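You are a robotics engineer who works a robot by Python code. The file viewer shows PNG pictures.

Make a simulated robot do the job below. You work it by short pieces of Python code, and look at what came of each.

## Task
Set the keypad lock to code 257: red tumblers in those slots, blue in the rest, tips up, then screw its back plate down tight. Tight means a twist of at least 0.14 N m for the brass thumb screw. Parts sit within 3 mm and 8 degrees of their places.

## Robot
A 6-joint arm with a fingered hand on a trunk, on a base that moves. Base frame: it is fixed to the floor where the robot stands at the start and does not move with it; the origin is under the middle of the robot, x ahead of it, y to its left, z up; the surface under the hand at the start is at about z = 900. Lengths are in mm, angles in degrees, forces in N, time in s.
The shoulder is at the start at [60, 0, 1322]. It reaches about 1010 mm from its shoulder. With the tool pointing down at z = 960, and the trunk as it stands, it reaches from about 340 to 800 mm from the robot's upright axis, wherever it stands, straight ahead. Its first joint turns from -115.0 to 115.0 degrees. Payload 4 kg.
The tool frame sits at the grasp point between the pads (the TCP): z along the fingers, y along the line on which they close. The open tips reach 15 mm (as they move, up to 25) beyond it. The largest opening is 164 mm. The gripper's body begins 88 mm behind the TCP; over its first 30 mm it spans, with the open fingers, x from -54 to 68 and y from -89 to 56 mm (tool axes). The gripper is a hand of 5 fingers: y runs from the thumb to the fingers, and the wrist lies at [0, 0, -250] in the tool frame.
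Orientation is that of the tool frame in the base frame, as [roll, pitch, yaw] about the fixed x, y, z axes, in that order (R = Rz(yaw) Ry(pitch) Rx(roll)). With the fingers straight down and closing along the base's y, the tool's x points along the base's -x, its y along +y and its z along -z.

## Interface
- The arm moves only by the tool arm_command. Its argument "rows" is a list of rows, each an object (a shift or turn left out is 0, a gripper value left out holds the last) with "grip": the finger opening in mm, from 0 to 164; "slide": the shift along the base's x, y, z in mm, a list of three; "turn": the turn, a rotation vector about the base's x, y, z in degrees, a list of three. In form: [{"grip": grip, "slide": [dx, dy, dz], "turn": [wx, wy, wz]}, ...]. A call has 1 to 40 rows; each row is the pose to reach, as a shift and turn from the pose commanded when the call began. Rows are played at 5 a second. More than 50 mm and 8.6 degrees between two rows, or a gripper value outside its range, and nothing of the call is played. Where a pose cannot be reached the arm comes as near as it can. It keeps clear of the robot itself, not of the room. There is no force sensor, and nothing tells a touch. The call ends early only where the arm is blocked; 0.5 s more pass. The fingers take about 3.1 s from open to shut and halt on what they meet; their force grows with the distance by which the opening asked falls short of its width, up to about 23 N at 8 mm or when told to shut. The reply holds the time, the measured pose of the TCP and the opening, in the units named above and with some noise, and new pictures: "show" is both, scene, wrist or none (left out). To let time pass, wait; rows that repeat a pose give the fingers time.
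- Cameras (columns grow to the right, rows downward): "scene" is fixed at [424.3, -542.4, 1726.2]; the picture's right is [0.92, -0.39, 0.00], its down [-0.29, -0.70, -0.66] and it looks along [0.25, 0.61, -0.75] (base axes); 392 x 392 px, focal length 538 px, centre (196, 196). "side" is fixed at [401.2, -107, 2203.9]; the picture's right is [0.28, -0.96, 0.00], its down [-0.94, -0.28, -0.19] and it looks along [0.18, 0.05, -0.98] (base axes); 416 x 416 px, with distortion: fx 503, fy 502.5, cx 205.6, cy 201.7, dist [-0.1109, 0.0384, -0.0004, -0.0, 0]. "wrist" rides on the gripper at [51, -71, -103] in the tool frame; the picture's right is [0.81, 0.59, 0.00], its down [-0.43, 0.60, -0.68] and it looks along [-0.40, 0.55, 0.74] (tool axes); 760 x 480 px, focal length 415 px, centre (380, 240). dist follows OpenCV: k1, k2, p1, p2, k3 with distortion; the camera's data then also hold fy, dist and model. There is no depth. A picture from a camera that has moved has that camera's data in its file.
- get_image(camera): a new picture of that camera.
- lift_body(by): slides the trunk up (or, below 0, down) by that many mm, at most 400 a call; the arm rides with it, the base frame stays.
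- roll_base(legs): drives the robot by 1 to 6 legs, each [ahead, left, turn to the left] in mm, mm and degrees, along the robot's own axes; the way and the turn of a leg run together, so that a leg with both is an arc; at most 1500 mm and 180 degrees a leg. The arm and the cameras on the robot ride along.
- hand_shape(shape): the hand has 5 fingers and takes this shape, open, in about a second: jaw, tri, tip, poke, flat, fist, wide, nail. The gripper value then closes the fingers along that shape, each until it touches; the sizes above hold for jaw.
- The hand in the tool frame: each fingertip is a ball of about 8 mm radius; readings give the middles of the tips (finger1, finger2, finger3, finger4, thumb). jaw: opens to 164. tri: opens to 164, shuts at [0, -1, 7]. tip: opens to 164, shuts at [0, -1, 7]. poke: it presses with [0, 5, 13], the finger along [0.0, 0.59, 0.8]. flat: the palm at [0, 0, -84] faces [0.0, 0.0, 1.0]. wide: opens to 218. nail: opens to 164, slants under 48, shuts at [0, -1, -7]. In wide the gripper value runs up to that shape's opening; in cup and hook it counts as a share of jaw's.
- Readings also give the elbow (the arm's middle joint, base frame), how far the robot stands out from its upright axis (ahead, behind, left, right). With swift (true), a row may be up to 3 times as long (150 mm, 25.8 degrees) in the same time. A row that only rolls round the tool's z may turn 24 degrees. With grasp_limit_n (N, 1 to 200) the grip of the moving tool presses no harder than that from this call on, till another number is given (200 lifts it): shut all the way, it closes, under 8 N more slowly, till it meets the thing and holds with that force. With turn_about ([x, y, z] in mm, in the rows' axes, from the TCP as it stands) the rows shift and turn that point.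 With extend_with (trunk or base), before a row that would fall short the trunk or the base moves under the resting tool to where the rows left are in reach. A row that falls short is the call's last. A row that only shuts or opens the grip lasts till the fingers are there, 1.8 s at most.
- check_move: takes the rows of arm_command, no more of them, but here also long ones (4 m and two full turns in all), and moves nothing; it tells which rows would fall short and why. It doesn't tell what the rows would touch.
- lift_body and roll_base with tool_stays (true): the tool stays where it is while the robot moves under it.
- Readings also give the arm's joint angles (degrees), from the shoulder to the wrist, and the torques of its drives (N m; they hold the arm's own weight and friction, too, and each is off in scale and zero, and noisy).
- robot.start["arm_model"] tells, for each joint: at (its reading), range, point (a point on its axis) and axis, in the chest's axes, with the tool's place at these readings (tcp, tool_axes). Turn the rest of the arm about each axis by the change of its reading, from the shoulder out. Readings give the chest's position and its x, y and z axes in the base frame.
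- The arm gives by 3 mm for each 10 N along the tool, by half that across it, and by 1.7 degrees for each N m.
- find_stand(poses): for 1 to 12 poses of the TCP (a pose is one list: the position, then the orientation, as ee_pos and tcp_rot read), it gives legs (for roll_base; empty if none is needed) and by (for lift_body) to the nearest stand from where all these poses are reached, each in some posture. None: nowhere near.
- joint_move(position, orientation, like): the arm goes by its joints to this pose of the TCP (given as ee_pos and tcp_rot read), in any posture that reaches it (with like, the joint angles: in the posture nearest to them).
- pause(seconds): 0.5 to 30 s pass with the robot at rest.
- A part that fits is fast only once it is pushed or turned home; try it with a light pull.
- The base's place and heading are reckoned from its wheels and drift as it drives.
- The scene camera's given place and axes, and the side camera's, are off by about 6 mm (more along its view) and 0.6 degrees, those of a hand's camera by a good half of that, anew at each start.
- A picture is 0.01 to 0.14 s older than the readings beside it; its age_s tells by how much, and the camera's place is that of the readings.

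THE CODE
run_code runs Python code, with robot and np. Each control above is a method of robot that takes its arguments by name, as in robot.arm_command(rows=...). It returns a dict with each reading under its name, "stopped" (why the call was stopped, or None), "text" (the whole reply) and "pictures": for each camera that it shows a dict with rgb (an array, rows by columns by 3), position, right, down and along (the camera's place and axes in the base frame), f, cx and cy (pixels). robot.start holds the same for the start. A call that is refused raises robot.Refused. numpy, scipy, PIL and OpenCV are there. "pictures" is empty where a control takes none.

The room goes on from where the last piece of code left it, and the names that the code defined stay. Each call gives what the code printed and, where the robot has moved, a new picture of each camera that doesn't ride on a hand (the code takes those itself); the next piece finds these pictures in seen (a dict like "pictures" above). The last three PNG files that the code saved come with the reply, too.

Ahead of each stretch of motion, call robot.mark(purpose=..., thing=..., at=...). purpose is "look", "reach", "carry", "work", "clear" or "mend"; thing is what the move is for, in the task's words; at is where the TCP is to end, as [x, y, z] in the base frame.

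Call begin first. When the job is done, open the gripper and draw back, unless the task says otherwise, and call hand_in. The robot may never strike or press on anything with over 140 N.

Request:
begin()

```text
The code runs in /workdir/runs/start0.
t: 0.0
ee_pos: [408.6, -321.6, 1179.2]
tcp_rot: [180.0, -0.2, 180.0]
grip_width: 164.2
shape: jaw
fingertips: [[84.3, -28.0, 7.2], [52.7, 72.3, 6.9], [-53.6, 72.2, 7.0], [-85.0, -28.3, 6.1], [-0.2, -90.0, 6.7]]
joint angles: [42.7, 15.5, 0.0, 113.0, 0.0, 51.4, -132.7]
joint torques: [1.0, -16.33, 0.5, -8.81, 0.06, -0.49, -0.15]
elbow: [158.9, -89.6, 1649.1]
trunk travel left (down, up): [-850.0, 140.0]
robot x, y, heading: [-0.6, -0.8, 0.0]
stands out: [505.0, 308.0, 308.0, 419.0]
chest position: [0.9, -0.3, 1321.4]
chest axes: [[1.0, 0.0, -0.0008], [0.0, 1.0, 0.0002], [0.0008, -0.0002, 1.0]]
at 0 s; pictures: scene, side
```

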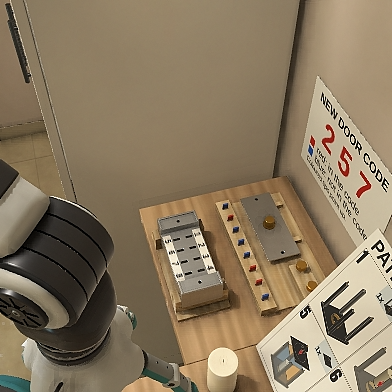

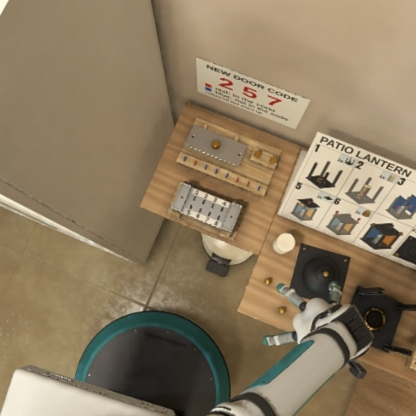

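```python
import json, os
from PIL import Image
print(robot.start.keys())
for k,v in robot.start.items():
    if k not in ('pictures','text'):
        print(k, v)
print(robot.start['text'])
for k,p in robot.start['pictures'].items():
    print(k, {a:(b if a!='rgb' else b.shape) for a,b in p.items()})
def save(name, rgb, box=None, scale=1):
    im=Image.fromarray(rgb)
    if box: im=im.crop(box)
    if scale!=1: im=im.resize((int(im.width*scale), int(im.height*scale)), Image.LANCZOS)
    im.save(name)
P=robot.start['pictures']
save('a.png',P['scene']['rgb'],(130,60,392,350),4)
save('b.png',P['side']['rgb'],(130,45,330,270),5)
w=robot.get_image(camera='wrist')
print(w.keys(), w['text'])
save('c.png',w['pictures']['wrist']['rgb'])
```

```text
dict_keys(['stopped', 'text', 't', 'ee_pos', 'tcp_rot', 'grip_width', 'shape', 'fingertips', 'joint angles', 'joint torques', 'elbow', 'trunk travel left (down, up)', 'robot x, y, heading', 'stands out', 'chest position', 'chest axes', 'pictures', 'arm_model'])
stopped None
t 0.0
ee_pos [408.6, -321.6, 1179.2]
tcp_rot [180.0, -0.2, 180.0]
grip_width 164.2
shape jaw
fingertips [[84.3, -28.0, 7.2], [52.7, 72.3, 6.9], [-53.6, 72.2, 7.0], [-85.0, -28.3, 6.1], [-0.2, -90.0, 6.7]]
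joint angles [42.7, 15.5, 0.0, 113.0, 0.0, 51.4, -132.7]
joint torques [1.0, -16.33, 0.5, -8.81, 0.06, -0.49, -0.15]
elbow [158.9, -89.6, 1649.1]
trunk travel left (down, up) [-850.0, 140.0]
robot x, y, heading [-0.6, -0.8, 0.0]
stands out [505.0, 308.0, 308.0, 419.0]
chest position [0.9, -0.3, 1321.4]
chest axes [[1.0, 0.0, -0.0008], [0.0, 1.0, 0.0002], [0.0008, -0.0002, 1.0]]
arm_model {'at': [42.67, 15.53, 0.0, 113.05, -0.01, 51.42, -132.66], 'range': [[-112.0, 112.0], [-18.0, 155.0], [0.0, 0.0], [2.0, 147.0], [-164.0, 164.0], [-81.0, 81.0], [-172.0, 172.0]], 'point': [[59.0, 0.3, -99.6], [58.9, 0.3, 0.4], [79.6, -18.9, 102.4], [155.7, -89.1, 329.9], [247.9, -174.1, 279.8], [406.1, -319.8, 108.6], [406.1, -319.8, 38.6]], 'axis': [[0.0008, -0.0002, -1.0], [0.6778, 0.7352, 0.0004], [0.0, 0.0, 0.0], [0.6778, 0.7352, 0.0004], [0.5753, -0.53, -0.623], [0.6777, 0.7353, 0.0003], [0.0008, -0.0003, -1.0]], 'slides': [False, False, False, False, False, False, False], 'tcp': [406.3, -319.9, -141.4], 'tool_axes': [[-1.0, 0.0, -0.0008], [0.0, 1.0, -0.0003], [0.0008, -0.0003, -1.0]]}
t: 0.0
ee_pos: [408.6, -321.6, 1179.2]
tcp_rot: [180.0, -0.2, 180.0]
grip_width: 164.2
shape: jaw
fingertips: [[84.3, -28.0, 7.2], [52.7, 72.3, 6.9], [-53.6, 72.2, 7.0], [-85.0, -28.3, 6.1], [-0.2, -90.0, 6.7]]
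joint angles: [42.7, 15.5, 0.0, 113.0, 0.0, 51.4, -132.7]
joint torques: [1.0, -16.33, 0.5, -8.81, 0.06, -0.49, -0.15]
elbow: [158.9, -89.6, 1649.1]
trunk travel left (down, up): [-850.0, 140.0]
robot x, y, heading: [-0.6, -0.8, 0.0]
stands out: [505.0, 308.0, 308.0, 419.0]
chest position: [0.9, -0.3, 1321.4]
chest axes: [[1.0, 0.0, -0.0008], [0.0, 1.0, 0.0002], [0.0008, -0.0002, 1.0]]
scene {'position': array([ 424.3, -542.4, 1726.2]), 'right': array([ 0.9226, -0.3856,  0.    ]), 'down': array([-0.2908, -0.6958, -0.6567]), 'along': array([ 0.2532,  0.6059, -0.7542]), 'f': 538.5, 'cx': 196.0, 'cy': 196.0, 'age_s': 0.033, 'rgb': (392, 392, 3)}
wrist {'position': array([ 357.4, -392.5, 1282.8]), 'right': array([-0.8085,  0.5884,  0.0012]), 'down': array([0.4335, 0.5942, 0.6775]), 'along': array([ 0.398 ,  0.5484, -0.7356]), 'f': 414.6, 'cx': 380.0, 'cy': 240.0, 'age_s': 0.027, 'rgb': (480, 760, 3)}
side {'position': array([ 401.2, -107. , 2203.9]), 'right': array([ 0.2824, -0.9593,  0.    ]), 'down': array([-0.9424, -0.2774, -0.1867]), 'along': array([ 0.1791,  0.0527, -0.9824]), 'f': 503.0, 'cx': 205.6, 'cy': 201.7, 'fy': 502.5, 'dist': array([-0.1109,  0.0384, -0.0004, -0.    ,  0.    ]), 'model': 'radial', 'age_s': 0.027, 'rgb': (416, 416, 3)}
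dict_keys(['stopped', 'text', 'taken', 'pictures']) taken
at 0 s; pictures: a.png, b.png, c.png
```

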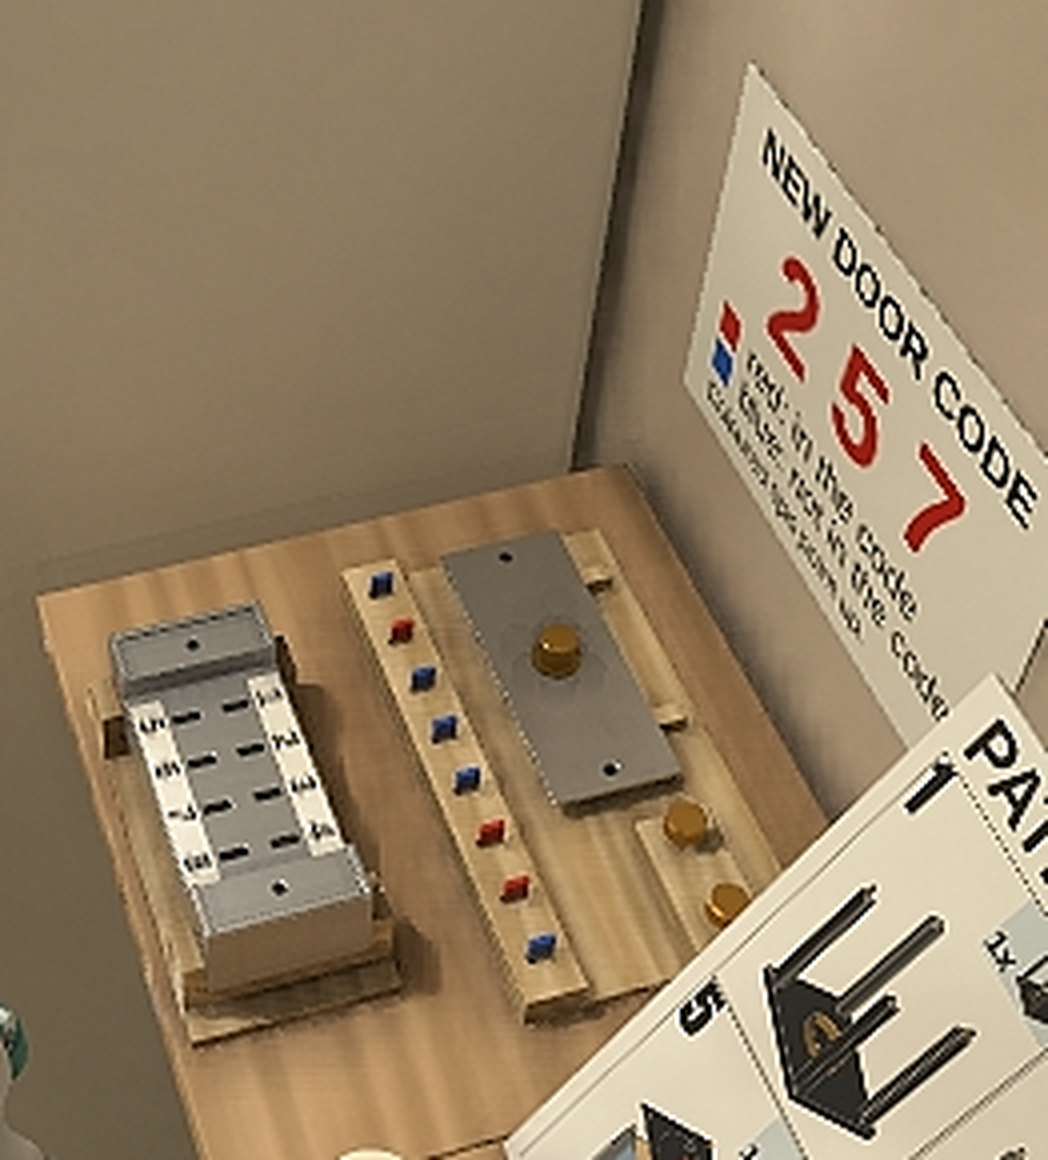

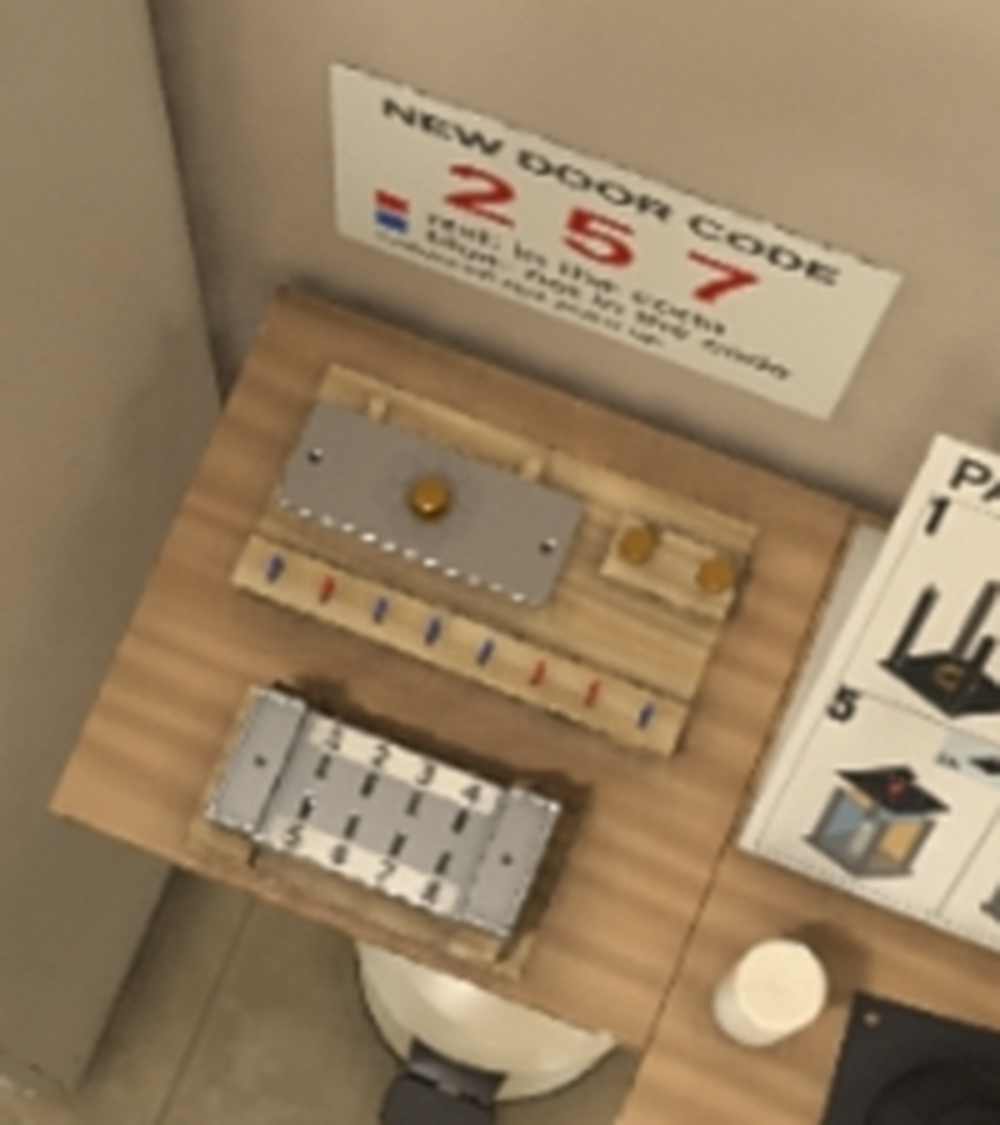

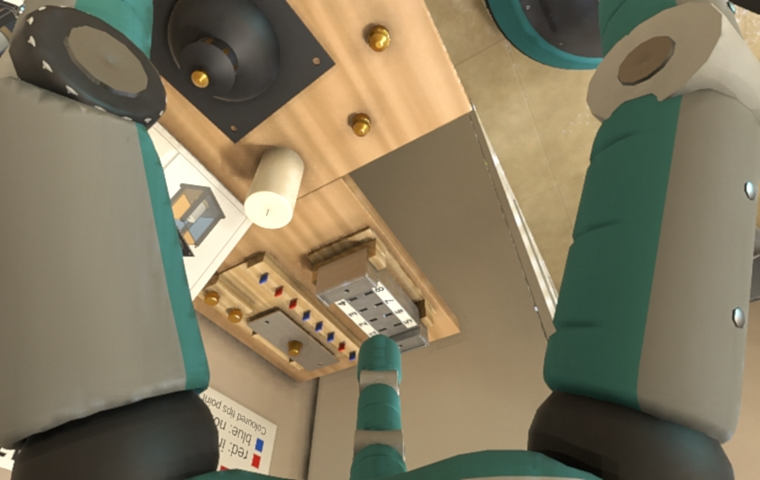

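```python
import cv2
from scipy.spatial.transform import Rotation as Rot
def grab(cam,n=1):
    ps=[robot.get_image(camera=cam)['pictures'][cam] for _ in range(n)]
    p=dict(ps[-1])
    p['rgb']=np.clip(np.mean([q['rgb'].astype(float) for q in ps],0)+0.5,0,255).astype(np.uint8)
    for k in ('position','right','down','along'):
        p[k]=np.mean([q[k] for q in ps],0)
    return p
def Rc(p): return np.array([p['right'],p['down'],p['along']])
def Kof(p): return np.array([[p['f'],0,p['cx']],[0,p.get('fy',p['f']),p['cy']],[0,0,1.]])
def ray(p,uv):
    uv=np.array(uv,float).reshape(1,1,2)
    d=p.get('dist',None)
    x=cv2.undistortPoints(uv,Kof(p),None if d is None else np.array(d,float)).ravel()
    v=Rc(p).T@np.array([x[0],x[1],1]); return v/np.linalg.norm(v)
def proj(p,X):
    X=np.atleast_2d(np.array(X,float)); c=(X-p['position'])@Rc(p).T
    d=p.get('dist',None)
    uv,_=cv2.projectPoints(c.reshape(-1,1,3),np.zeros(3),np.zeros(3),Kof(p),np.zeros(5) if d is None else np.array(d,float))
    return uv.reshape(-1,2)
def onz(p,uv,z):
    v=ray(p,uv); return p['position']+v*(z-p['position'][2])/v[2]
def tri(obs):
    A=np.zeros((3,3));b=np.zeros(3)
    for p,uv in obs:
        v=ray(p,uv);M=np.eye(3)-np.outer(v,v);A+=M;b+=M@p['position']
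    X=np.linalg.solve(A,b)
    return X,[np.round(proj(p,X)[0]-uv,1) for p,uv in obs]
from PIL import ImageDraw
def zoom(name,p,box,scale,step=10,pts=None,grid=True):
    rgb=p['rgb'] if isinstance(p,dict) else p
    im=Image.fromarray(rgb).crop(box); im=im.resize((int(im.width*scale),int(im.height*scale)),Image.BICUBIC)
    d=ImageDraw.Draw(im)
    if grid:
        for u in range((box[0]//step+1)*step,box[2],step):
            x=(u+0.5-box[0])*scale; d.line([x,0,x,8],fill=(255,255,0)); d.text((x-8,9),str(u),fill=(255,255,0))
        for v in range((box[1]//step+1)*step,box[3],step):
            y=(v+0.5-box[1])*scale; d.line([0,y,8,y],fill=(255,255,0)); d.text((10,y-5),str(v),fill=(255,255,0))
    if pts is not None:
        for u,v in pts:
            x=(u+0.5-box[0])*scale;y=(v+0.5-box[1])*scale
            d.line([x-4,y,x+4,y],fill=(0,255,0));d.line([x,y-4,x,y+4],fill=(0,255,0))
    if name: im.save(name)
    return im
S0=grab('scene',8);D0=grab('side',8);W0=grab('wrist',8)
zoom('a.png',S0,(145,185,325,330),7)
zoom('b.png',D0,(160,110,290,250),8)
zoom('c.png',W0,(190,220,440,390),5)
print(W0['position'],W0['right'])
```

```text
[ 357.4 -392.5 1282.8] [-0.8085  0.5884  0.0012]
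at 0 s; pictures: a.png, b.png, c.png
```

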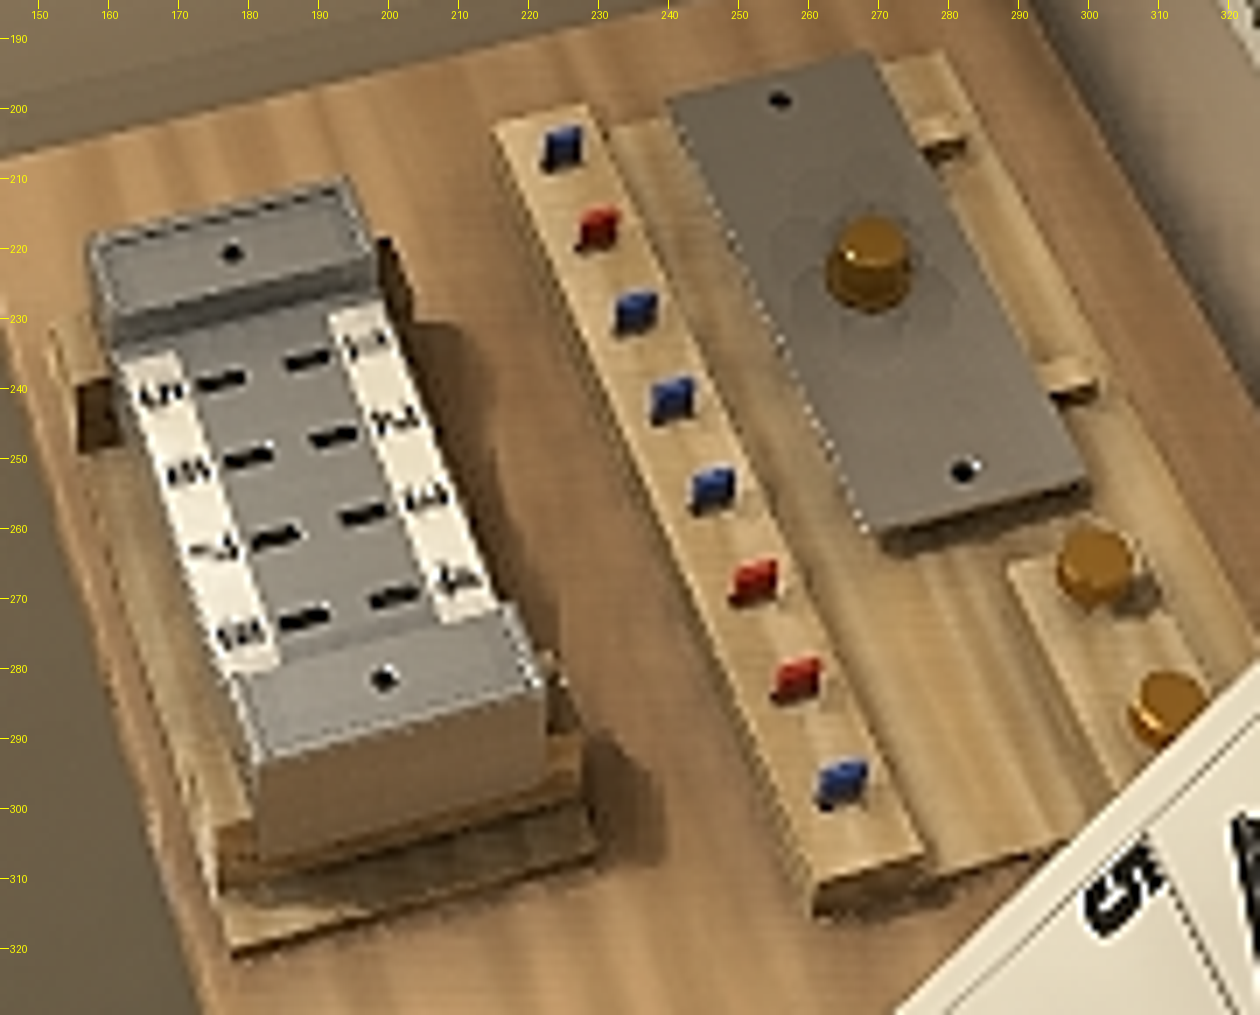

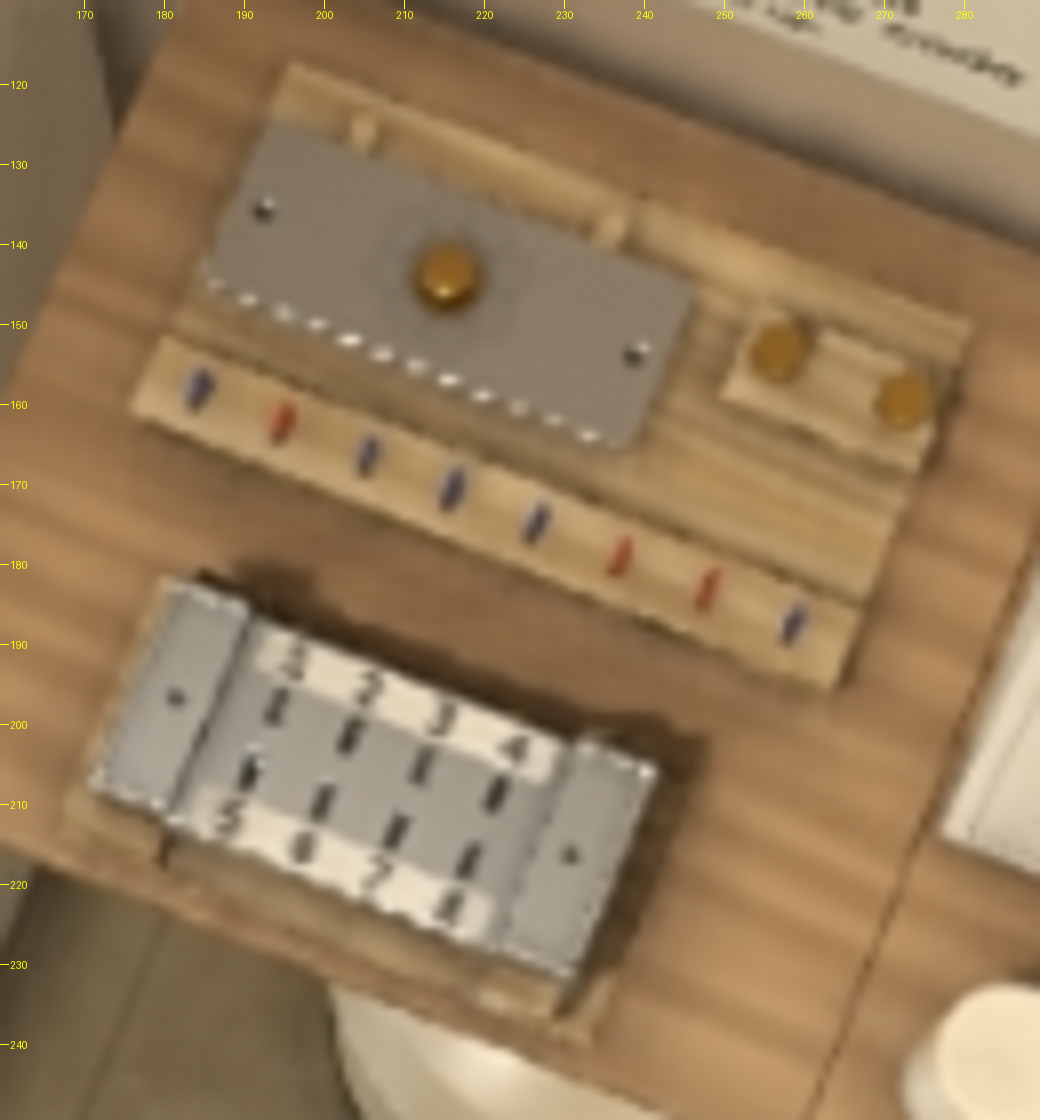

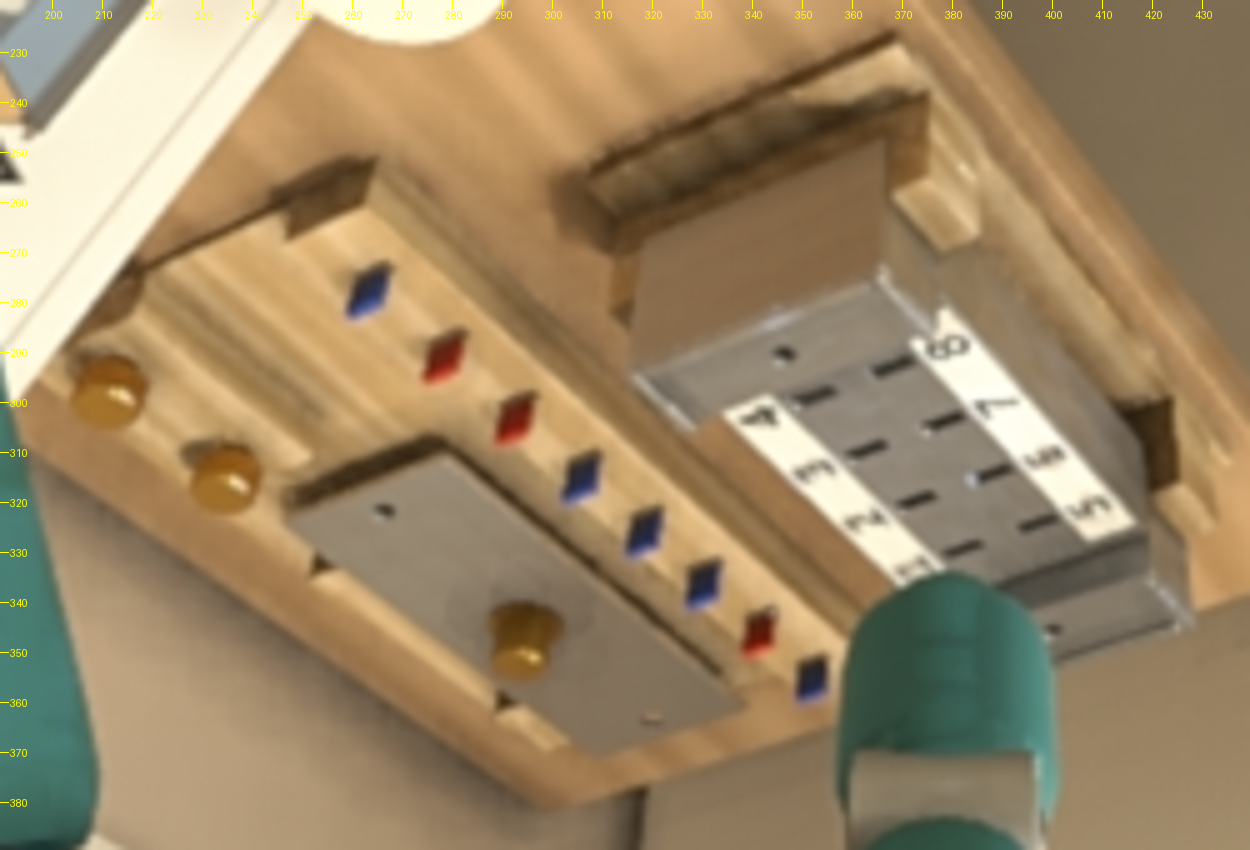

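```python
def sa(x,y): return np.array([145+x/7-.5,185+y/7-.5])
def sb(x,y): return np.array([160+x/8-.5,110+y/8-.5])
def sc(x,y): return np.array([190+x/5-.5,220+y/5-.5])
F={
's1':(sa(308,361),sb(277,706),sc(962,549)),
's2':(sa(333,436),sb(350,736),sc(916,501)),
's3':(sa(363,515),sb(421,766),sc(867,450)),
's4':(sa(394,597),sb(496,794),sc(814,398)),
's5':(sa(220,381),sb(249,774),sc(1039,524)),
's6':(sa(248,458),sb(322,803),sc(993,473)),
's7':(sa(275,537),sb(396,832),sc(946,421)),
's8':(sa(303,619),sb(469,862),sc(894,366)),
'hL':(sa(232,253),sb(177,698),sc(1052,630)),
'hR':(sa(383,679),sb(570,855),sc(784,354)),
'pL':(sa(779,100),sb(263,210),sc(652,720)),
'pR':(sa(963,471),sb(634,356),sc(385,512)),
'knob':(sa(873,243),sb(448,269),sc(521,660)),
'sc1':(sa(1096,558),sb(778,351),sc(225,487)),
'sc2':(sa(1168,703),sb(902,401),sc(109,402)),
't0':(sa(563,132),sb(201,385),sc(811,695)),
't1':(sa(600,214),sb(284,420),sc(758,651)),
't2':(sa(638,296),sb(369,455),sc(702,602)),
't3':(sa(675,382),sb(454,487),sc(643,550)),
't4':(sa(715,473),sb(538,521),sc(580,497)),
't5':(sa(757,566),sb(622,555),sc(513,437)),
't6':(sa(800,664),sb(709,589),sc(441,377)),
't7':(sa(845,766),sb(795,623),sc(366,312)),
}
M0={}
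for k,(a,b,c) in F.items():
    X,r=tri([(S0,a),(D0,b),(W0,c)]); X2,_=tri([(S0,a),(D0,b)]);X3,_=tri([(D0,b),(W0,c)])
    M0[k]=X
    print(k,X.round(1),r,X2.round(1),X3.round(1))
```

```text
s1 [632.6  -7.8 952.3] [array([-0.3,  2.4]), array([-0.3, -0.7]), array([0.6, 1.9])] [630.8 -10.  962.1] [631.9  -9.2 950.2]
s2 [629.5 -32.7 952.9] [array([-0.2,  2.6]), array([-0.3, -0.7]), array([0.7, 2.1])] [627.6 -34.8 963.5] [629.  -34.2 950.4]
s3 [627.1 -57.1 952.4] [array([-0.4,  2.6]), array([-0.2, -0.8]), array([0.7, 2.1])] [625.2 -58.9 962.7] [626.3 -58.6 950.1]
s4 [624.7 -82.3 952.9] [array([-0.4,  2.6]), array([-0.3, -0.7]), array([0.6, 2.2])] [623.  -83.9 963.1] [624.  -83.7 950.7]
s5 [609.1  -5.6 952.9] [array([-0.5,  2.5]), array([-0.3, -0.8]), array([0.5, 2. ])] [607.5  -7.9 963. ] [608.2  -7.  950.8]
s6 [606.8 -30.2 952.3] [array([-0.6,  2.6]), array([-0.3, -0.8]), array([0.4, 2.1])] [605.3 -32.5 962.9] [605.8 -31.7 950.1]
s7 [604.2 -55.1 952.6] [array([-0.6,  2.7]), array([-0.4, -0.7]), array([0.2, 2.3])] [602.7 -57.3 963.8] [603.2 -56.6 950.3]
s8 [601.6 -79.9 952.8] [array([-0.5,  2.8]), array([-0.4, -0.8]), array([0.4, 2.4])] [600.  -81.9 964.1] [600.6 -81.5 950.4]
hL [623.9  22.1 965.6] [array([-0.3,  2.5]), array([-0.3, -0.8]), array([0.7, 2. ])] [622.   19.5 975.7] [623.1  20.7 963.3]
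hR [ 610.4 -110.   965.1] [array([-0.2,  2.8]), array([-0.3, -0.7]), array([0.9, 2.5])] [ 608.6 -111.4  976. ] [ 609.9 -111.6  962.5]
pL [798.7  47.8 919.6] [array([0.1, 2.4]), array([-0.3, -0.6]), array([0.6, 1.9])] [795.   44.9 931. ] [798.7  46.5 916.7]
pR [784.6 -84.8 920.6] [array([-0. ,  2.6]), array([-0.3, -0.5]), array([0.6, 2.1])] [780.9 -86.5 932.5] [784.6 -86.3 917.7]
knob [792.2 -17.8 933.4] [array([-0. ,  2.8]), array([-0.5, -0.6]), array([0.5, 2.2])] [788.  -20.6 946.3] [792.1 -19.4 930.2]
sc1 [ 795.8 -129.8  934.7] [array([0. , 3.2]), array([-0.3, -0.6]), array([1. , 2.7])] [ 791.3 -131.2  948.3] [ 795.8 -131.7  931.2]
sc2 [ 790.5 -173.4  935.6] [array([0. , 3.1]), array([-0.3, -0.6]), array([1. , 2.7])] [ 786.3 -174.1  948.6] [ 790.6 -175.2  932.2]
t0 [731.2  48.5 934.7] [array([-0.1,  2.7]), array([-0.4, -0.7]), array([0.6, 2.2])] [727.8  45.1 947.5] [730.9  47.  931.6]
t1 [727.9  18.7 935.2] [array([-0.3,  2.6]), array([-0.2, -0.8]), array([0.6, 2. ])] [724.8  15.9 946.7] [727.2  17.2 932.5]
t2 [724.6 -11.2 935.6] [array([-0.5,  2.9]), array([-0.3, -1. ]), array([0.6, 2.3])] [721.3 -13.9 948.3] [723.6 -12.8 932.8]
t3 [721.7 -40.5 935.4] [array([-0.3,  3.1]), array([-0.4, -0.8]), array([0.6, 2.5])] [718.2 -43.1 948.9] [721.  -42.2 932.3]
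t4 [718.5 -70.  935.6] [array([-0.4,  3. ]), array([-0.3, -0.8]), array([0.6, 2.4])] [715.2 -72.1 948.4] [717.7 -71.7 932.8]
t5 [715.7 -99.3 934.9] [array([-0.5,  3.2]), array([-0.3, -0.9]), array([0.8, 2.7])] [ 712.3 -101.1  948.4] [ 714.9 -101.1  931.9]
t6 [ 712.3 -129.3  935.8] [array([-0.4,  3.3]), array([-0.3, -0.8]), array([0.7, 2.7])] [ 709.  -130.8  949.4] [ 711.6 -131.2  932.8]
t7 [ 709.1 -158.9  936.1] [array([-0.5,  3.3]), array([-0.3, -0.8]), array([0.5, 2.8])] [ 705.9 -160.2  949.7] [ 708.3 -160.8  933.2]
at 0 s; pictures: none, as the robot has not moved
```

```python
zoom('a.png',S0,(100,40,392,392),3.4,step=20)
zoom('b.png',D0,(60,20,380,416),3,step=20)
print(robot.find_stand(poses=[[796,-130,930,180,0,174],[790,-174,930,180,0,174],[792,-18,925,180,0,174],[792,-174,1020,180,0,174],[600,-80,955,180,0,174]]))
```

```text
{'stopped': None, 'text': 'legs: [[150.0, -75.0, 0.0]]\nby: 0.0', 'legs': [[150.0, -75.0, 0.0]], 'by': 0.0, 'pictures': {}}
at 0 s; pictures: scene, side, a.png, b.png
```

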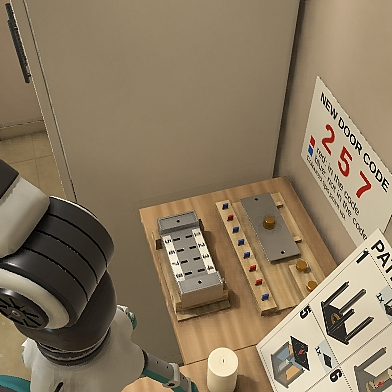

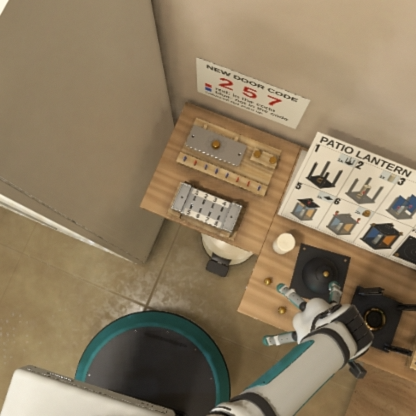

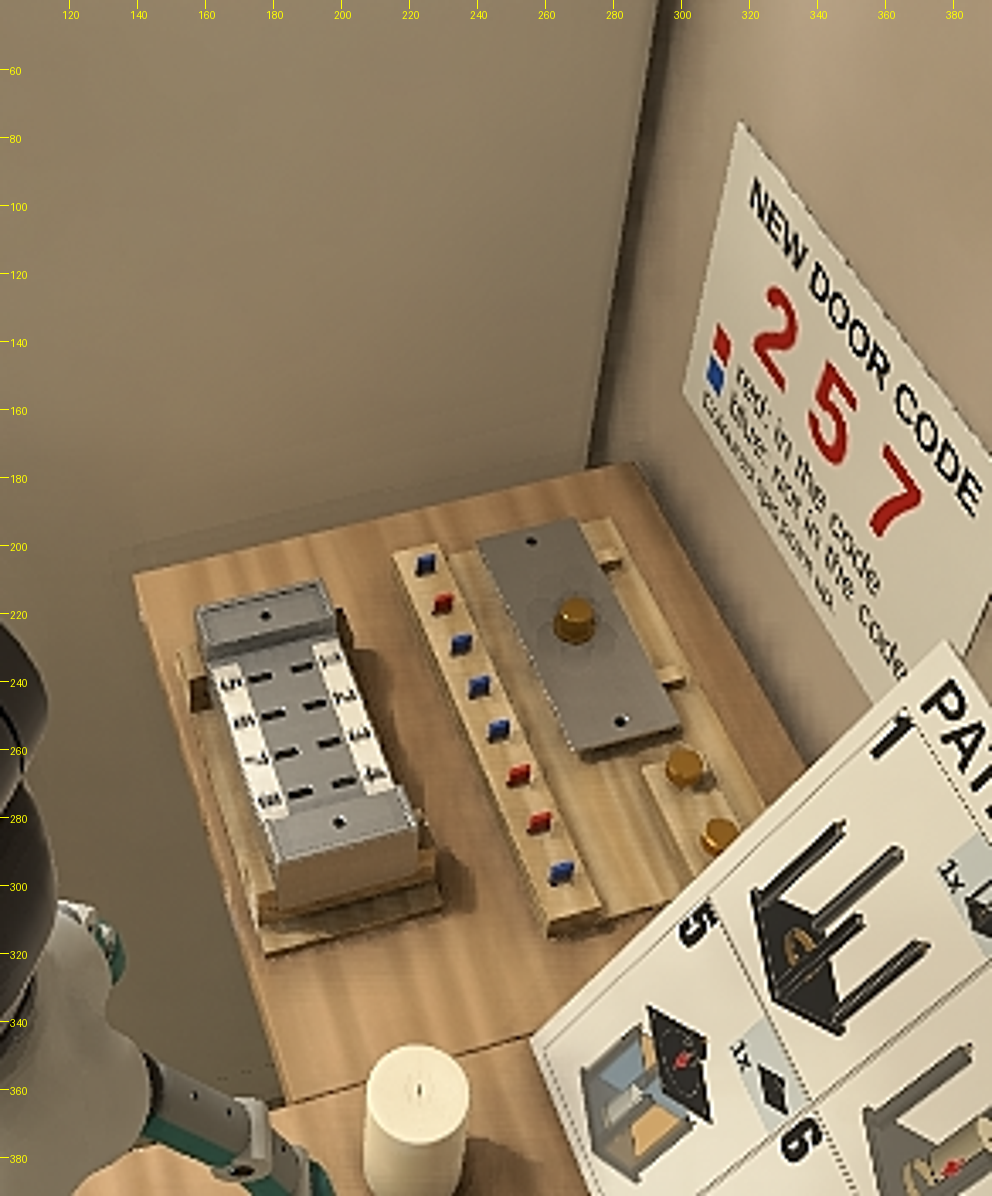

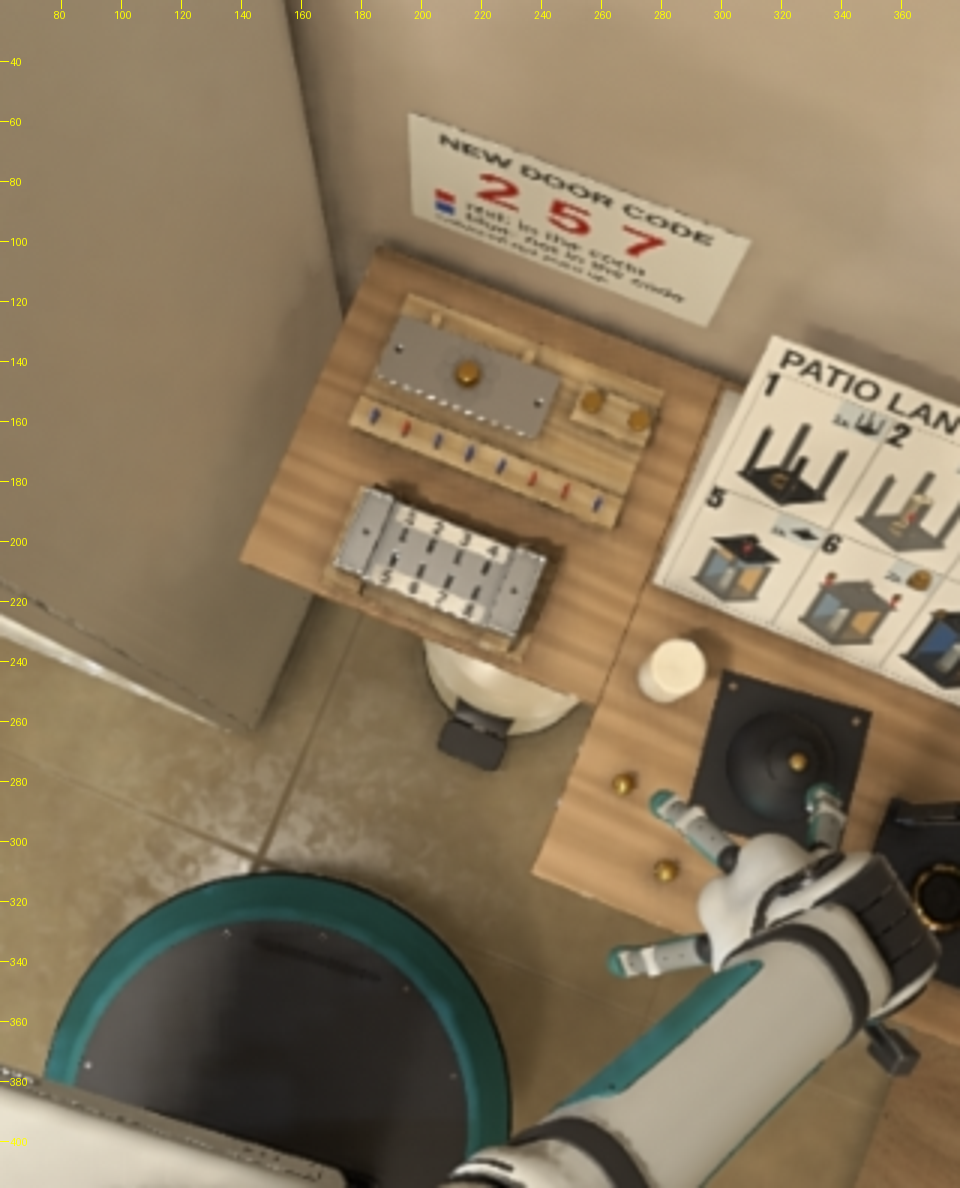

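```python
def sa2(x,y): return np.array([100+x/3.4-.5,40+y/3.4-.5])
def sb2(x,y): return np.array([60+x/3-.5,20+y/3-.5])
G={'tabFL':(sa2(134,575),sb2(240,560)),'tabBL':(sa2(636,462),sb2(380,246)),'signTL':(sa2(740,121),sb2(409,113)),'signBL':(sa2(683,388),sb2(413,215)),
'postTL':(sa2(948,640),sb2(773,336)),'postBL':(sa2(531,1042),sb2(653,580)),'candle':(sa2(418,1093),sb2(678,665))}
for k,(a,b) in G.items():
    X,r=tri([(S0,a),(D0,b)]);print(k,X.round(0),r)
for k,uv,z in [('pedalL',sb2(438,752),30),('pedalR',sb2(497,770),30),('bin',sb2(520,735),0),('cab corner',sb2(250,733),0),('cab side',sb2(313,597),0),('tab2corner',sb2(532,873),900),('tabFR',sb2(598,703),900),('base front',sb2(330,877),200)]:
    print(k,onz(D0,uv,z).round(0))
print(onz(W0,(470,112),900), onz(W0,(345,177),900), onz(W0,(459,335),900))
r=robot.check_move(rows=[{'slide':[790-408.6,-174+321.6,930-1179.2],'turn':[0,0,-6]}]);print(r['text'])
r=robot.check_move(rows=[{'slide':[731-408.6,48+321.6,930-1179.2],'turn':[0,0,-6]}]);print(r['text'])
```

```text
tabFL [579. 125. 912.] [array([-1.2,  0.4]), array([ 0.4, -0.9])]
tabBL [891.  91. 912.] [array([-0.8,  0.3]), array([ 0.3, -0.5])]
signTL [ 892.   60. 1185.] [array([-0.4,  0.2]), array([ 0.2, -0.2])]
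signBL [ 890.   58. 1006.] [array([-0.6,  0.2]), array([ 0.3, -0.4])]
postTL [ 806. -239. 1173.] [array([-0.6,  0.2]), array([ 0.2, -0.3])]
postBL [ 660. -225.  920.] [array([-0.3,  0.1]), array([ 0.1, -0.2])]
candle [ 584. -255.  993.] [array([-0.6,  0.2]), array([ 0.2, -0.3])]
pedalL [510. -75.  30.]
pedalR [ 509. -163.   30.]
bin [ 569. -182.    0.]
cab corner [460. 196.   0.]
cab side [678. 168.   0.]
tab2corner [ 390. -193.  900.]
tabFR [ 546. -208.  900.]
base front [305.  12. 200.]
[ 393.33253811 -192.820984    900.        ] [ 540.15288845 -206.06972241  900.        ] [583.91017722 133.18291989 900.        ]
every row is in reach
fingertips at the last pose, as now bent (base frame): [[701.0, -192.0, 924.0], [744.0, -94.0, 924.0], [849.0, -105.0, 924.0], [870.0, -209.0, 924.0], [779.0, -262.0, 924.0]]
every row is in reach
fingertips at the last pose, as now bent (base frame): [[642.0, 30.0, 924.0], [685.0, 128.0, 924.0], [790.0, 117.0, 924.0], [811.0, 13.0, 924.0], [720.0, -40.0, 924.0]]
at 0 s; pictures: scene, side
```

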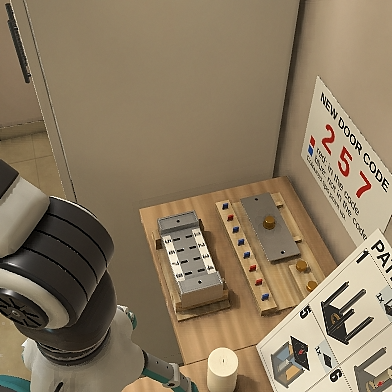

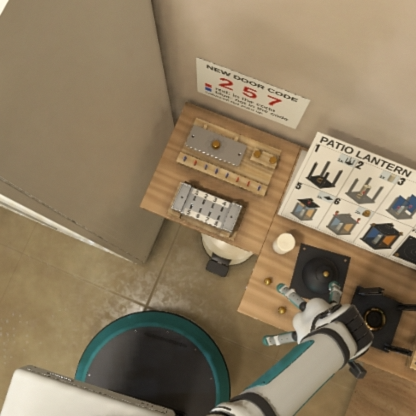

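```python
LOG=[]
def brief(r):
    for k in ('stopped','t','ee_pos','tcp_rot','grip_width','fingertips','joint angles','joint torques','robot x, y, heading','chest position'):
        print(k,r.get(k))
robot.mark(purpose='reach',thing='tumblers',at=[508,-312,1179])
r=robot.roll_base(legs=[[100,10,0]]);brief(r)
r=robot.hand_shape(shape='tip');brief(r)
LAST=r
W1=grab('wrist',4);save('c.png',W1['rgb'])
print({k:v for k,v in W1.items() if k!='rgb'})
```

```text
stopped None
t 1.7
ee_pos [508.6, -311.4, 1180.2]
tcp_rot [180.0, -0.3, 180.0]
grip_width 164.2
fingertips [[84.3, -28.0, 7.2], [52.7, 72.3, 6.9], [-53.6, 72.2, 7.0], [-85.0, -28.3, 6.1], [-0.2, -90.0, 6.7]]
joint angles [42.6, 15.6, 0.0, 113.0, -0.1, 51.5, -132.6]
joint torques [1.38, -17.02, 0.09, -8.81, 0.1, -0.44, -0.21]
robot x, y, heading [102.5, 8.7, -0.1]
chest position [101.2, 9.0, 1320.2]
stopped None
t 2.6
ee_pos [508.4, -310.9, 1178.7]
tcp_rot [180.0, -0.2, 180.0]
grip_width 164.2
fingertips [[110.6, -35.9, -9.7], [52.7, 72.3, 6.9], [-53.6, 72.2, 7.0], [-111.1, -36.0, -10.5], [-0.2, -90.0, 6.7]]
joint angles [42.6, 15.5, 0.0, 113.0, 0.0, 51.5, -132.6]
joint torques [1.28, -16.09, 0.29, -8.42, 0.08, -0.49, -0.18]
robot x, y, heading [102.5, 8.7, -0.1]
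chest position [100.7, 9.0, 1320.2]
{'position': array([ 458.2, -381.6, 1282.5]), 'right': array([-0.8093,  0.5874,  0.0024]), 'down': array([0.4338, 0.5949, 0.6767]), 'along': array([ 0.3961,  0.5487, -0.7363]), 'f': 414.6, 'cx': 380.0, 'cy': 240.0, 'age_s': 0.032}
at 3 s; pictures: scene, side, c.png
```

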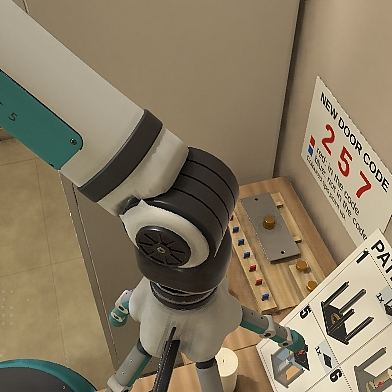

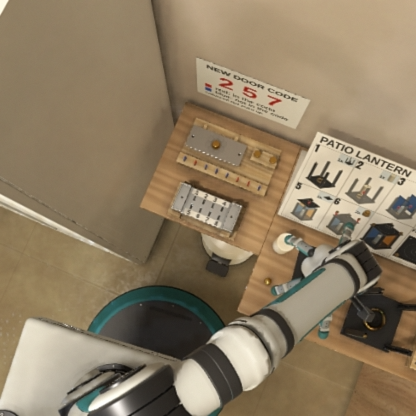

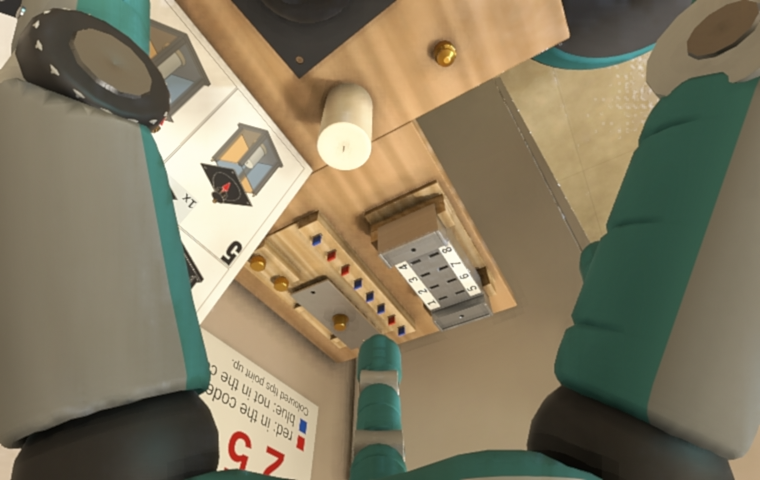

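```python
for i in range(3):
    p=robot.get_image(camera='wrist')['pictures']['wrist'];print(p['position'],p['right'],p['along'])
def Rof(rpy): return Rot.from_euler('xyz',rpy,degrees=True)
CMD={'p':np.array([508.5,-311.1,1179.2]),'R':Rof([180,-0.1,180]),'g':164.}
def mkrows(wps,step=40,astep=8,ease=True):
    # wps: list of (pos, Rot or None, grip or None, nmin)
    p0,R0,g0=CMD['p'],CMD['R'],CMD['g']
    p,Rr,g=p0,R0,g0;rows=[]
    for w in wps:
        q=np.array(w[0],float);Q=w[1] if w[1] is not None else Rr;h=w[2] if w[2] is not None else g
        rv=(Q*Rr.inv()).as_rotvec(degrees=True)
        n=max(int(np.ceil(np.linalg.norm(q-p)/step)),int(np.ceil(np.linalg.norm(rv)/astep)),w[3] if len(w)>3 else 1)
        for i in range(1,n+1):
            s=i/n
            Ri=Rot.from_rotvec(rv*s,degrees=True)*Rr
            row={'slide':[float(x) for x in (p+(q-p)*s-p0)],'turn':[float(x) for x in (Ri*R0.inv()).as_rotvec(degrees=True)]}
            if w[2] is not None: row['grip']=float(g+(h-g)*s)
            rows.append(row)
        p,Rr,g=q,Q,h
    return rows,(p,Rr,g)
def go(wps,step=40,astep=8,quiet=False,**kw):
    global LAST
    rows,(p,Rr,g)=mkrows(wps,step,astep)
    r=robot.arm_command(rows=rows,**kw)
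    CMD.update(p=p,R=Rr,g=g);LAST=r;LOG.append((dict(CMD),{k:v for k,v in r.items() if k!='pictures'}))
    if r['stopped']: print('STOPPED',r['text'])
    if not quiet: print('cmd',p.round(1),'got',r['ee_pos'],r['tcp_rot'],'grip',r['grip_width'],'t',r['t'],'chest',r['chest position'])
    return r
def Y(yaw): return Rof([180,0,yaw])
robot.mark(purpose='reach',thing='red tumbler',at=[590,-90,1070])
r=robot.hand_shape(shape='jaw');brief(r)
r=go([([585,-100,1075],Y(84),130)]);brief(r)
W2=grab('wrist',4);save('c.png',W2['rgb']);print({k:v for k,v in W2.items() if k!='rgb'})
```

```text
[ 458.2 -381.6 1282.5] [-0.8093  0.5874  0.0024] [ 0.3961  0.5487 -0.7363]
[ 458.2 -381.6 1282.5] [-0.8093  0.5874  0.0024] [ 0.3961  0.5487 -0.7363]
[ 458.2 -381.6 1282.5] [-0.8093  0.5874  0.0024] [ 0.3961  0.5487 -0.7363]
stopped None
t 3.5
ee_pos [508.4, -310.9, 1178.6]
tcp_rot [180.0, -0.2, 180.0]
grip_width 164.2
fingertips [[86.7, -28.0, 8.2], [52.7, 72.3, 6.9], [-53.6, 72.2, 7.0], [-84.9, -28.1, 7.3], [-0.2, -90.0, 6.7]]
joint angles [42.6, 15.5, 0.0, 113.0, 0.0, 51.5, -132.6]
joint torques [1.02, -16.5, 0.22, -8.48, 0.13, -0.47, -0.21]
robot x, y, heading [102.5, 8.7, -0.1]
chest position [100.7, 9.0, 1320.2]
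cmd [ 585. -100. 1075.] got [585.3, -97.6, 1076.5] [179.9, 0.1, 84.3] grip 130.4 t 7.1 chest [101.5, 10.3, 1322.0]
stopped None
t 7.1
ee_pos [585.3, -97.6, 1076.5]
tcp_rot [179.9, 0.1, 84.3]
grip_width 130.4
fingertips [[69.6, -23.1, 6.5], [42.6, 58.5, 5.6], [-42.6, 59.1, 5.0], [-70.1, -23.4, 5.5], [-0.2, -73.0, 7.6]]
joint angles [14.3, 22.4, 0.0, 122.1, -0.1, 35.4, -8.4]
joint torques [1.69, -17.1, 0.51, -6.36, 0.19, -0.31, -0.29]
robot x, y, heading [102.5, 8.7, -0.1]
chest position [101.5, 10.3, 1322.0]
{'position': array([ 519.6,  -41.5, 1179.6]), 'right': array([6.661e-01, 7.459e-01, 3.000e-04]), 'down': array([ 0.5479, -0.4896,  0.6784]), 'along': array([ 0.5061, -0.4516, -0.7348]), 'f': 414.6, 'cx': 380.0, 'cy': 240.0, 'age_s': 0.014}
at 7 s; pictures: scene, side, c.png
```

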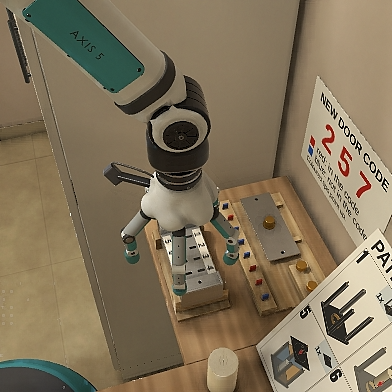

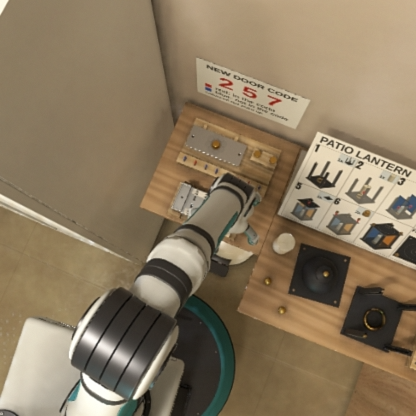

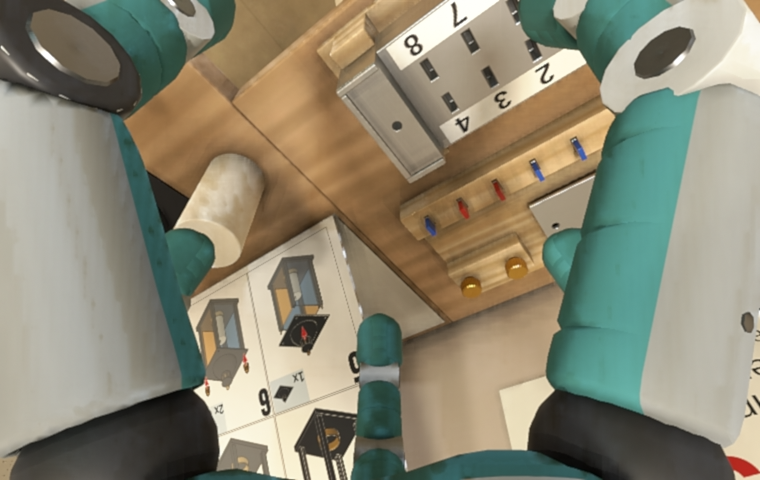

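```python
robot.mark(purpose='reach',thing='red tumbler',at=[605,-15,1005])
r=go([([605,-15,1005],None,120)]);brief(r)
W3=grab('wrist',6);save('c.png',W3['rgb'],scale=1.6);print({k:v for k,v in W3.items() if k!='rgb'})
```

```text
cmd [ 605.  -15. 1005.] got [601.9, -15.0, 1004.5] [179.9, 0.2, 84.3] grip 117.2 t 8.3 chest [101.5, 10.5, 1322.0]
stopped None
t 8.3
ee_pos [601.9, -15.0, 1004.5]
tcp_rot [179.9, 0.2, 84.3]
grip_width 117.2
fingertips [[63.9, -20.5, 6.5], [38.2, 54.5, 6.5], [-38.9, 53.7, 7.7], [-64.3, -20.6, 7.0], [-0.5, -68.1, 7.5]]
joint angles [3.2, 32.6, 0.0, 120.5, -0.4, 26.7, 2.9]
joint torques [1.4, -18.62, 0.32, -6.36, 0.23, -0.45, -0.2]
robot x, y, heading [102.5, 8.7, -0.1]
chest position [101.5, 10.5, 1322.0]
{'position': array([ 535.5,   42.7, 1107.3]), 'right': array([ 0.6659,  0.746 , -0.005 ]), 'down': array([ 0.5501, -0.4865,  0.6788]), 'along': array([ 0.5039, -0.4548, -0.7343]), 'f': 414.6, 'cx': 380.0, 'cy': 240.0, 'age_s': 0.031}
at 8 s; pictures: scene, side, c.png
```

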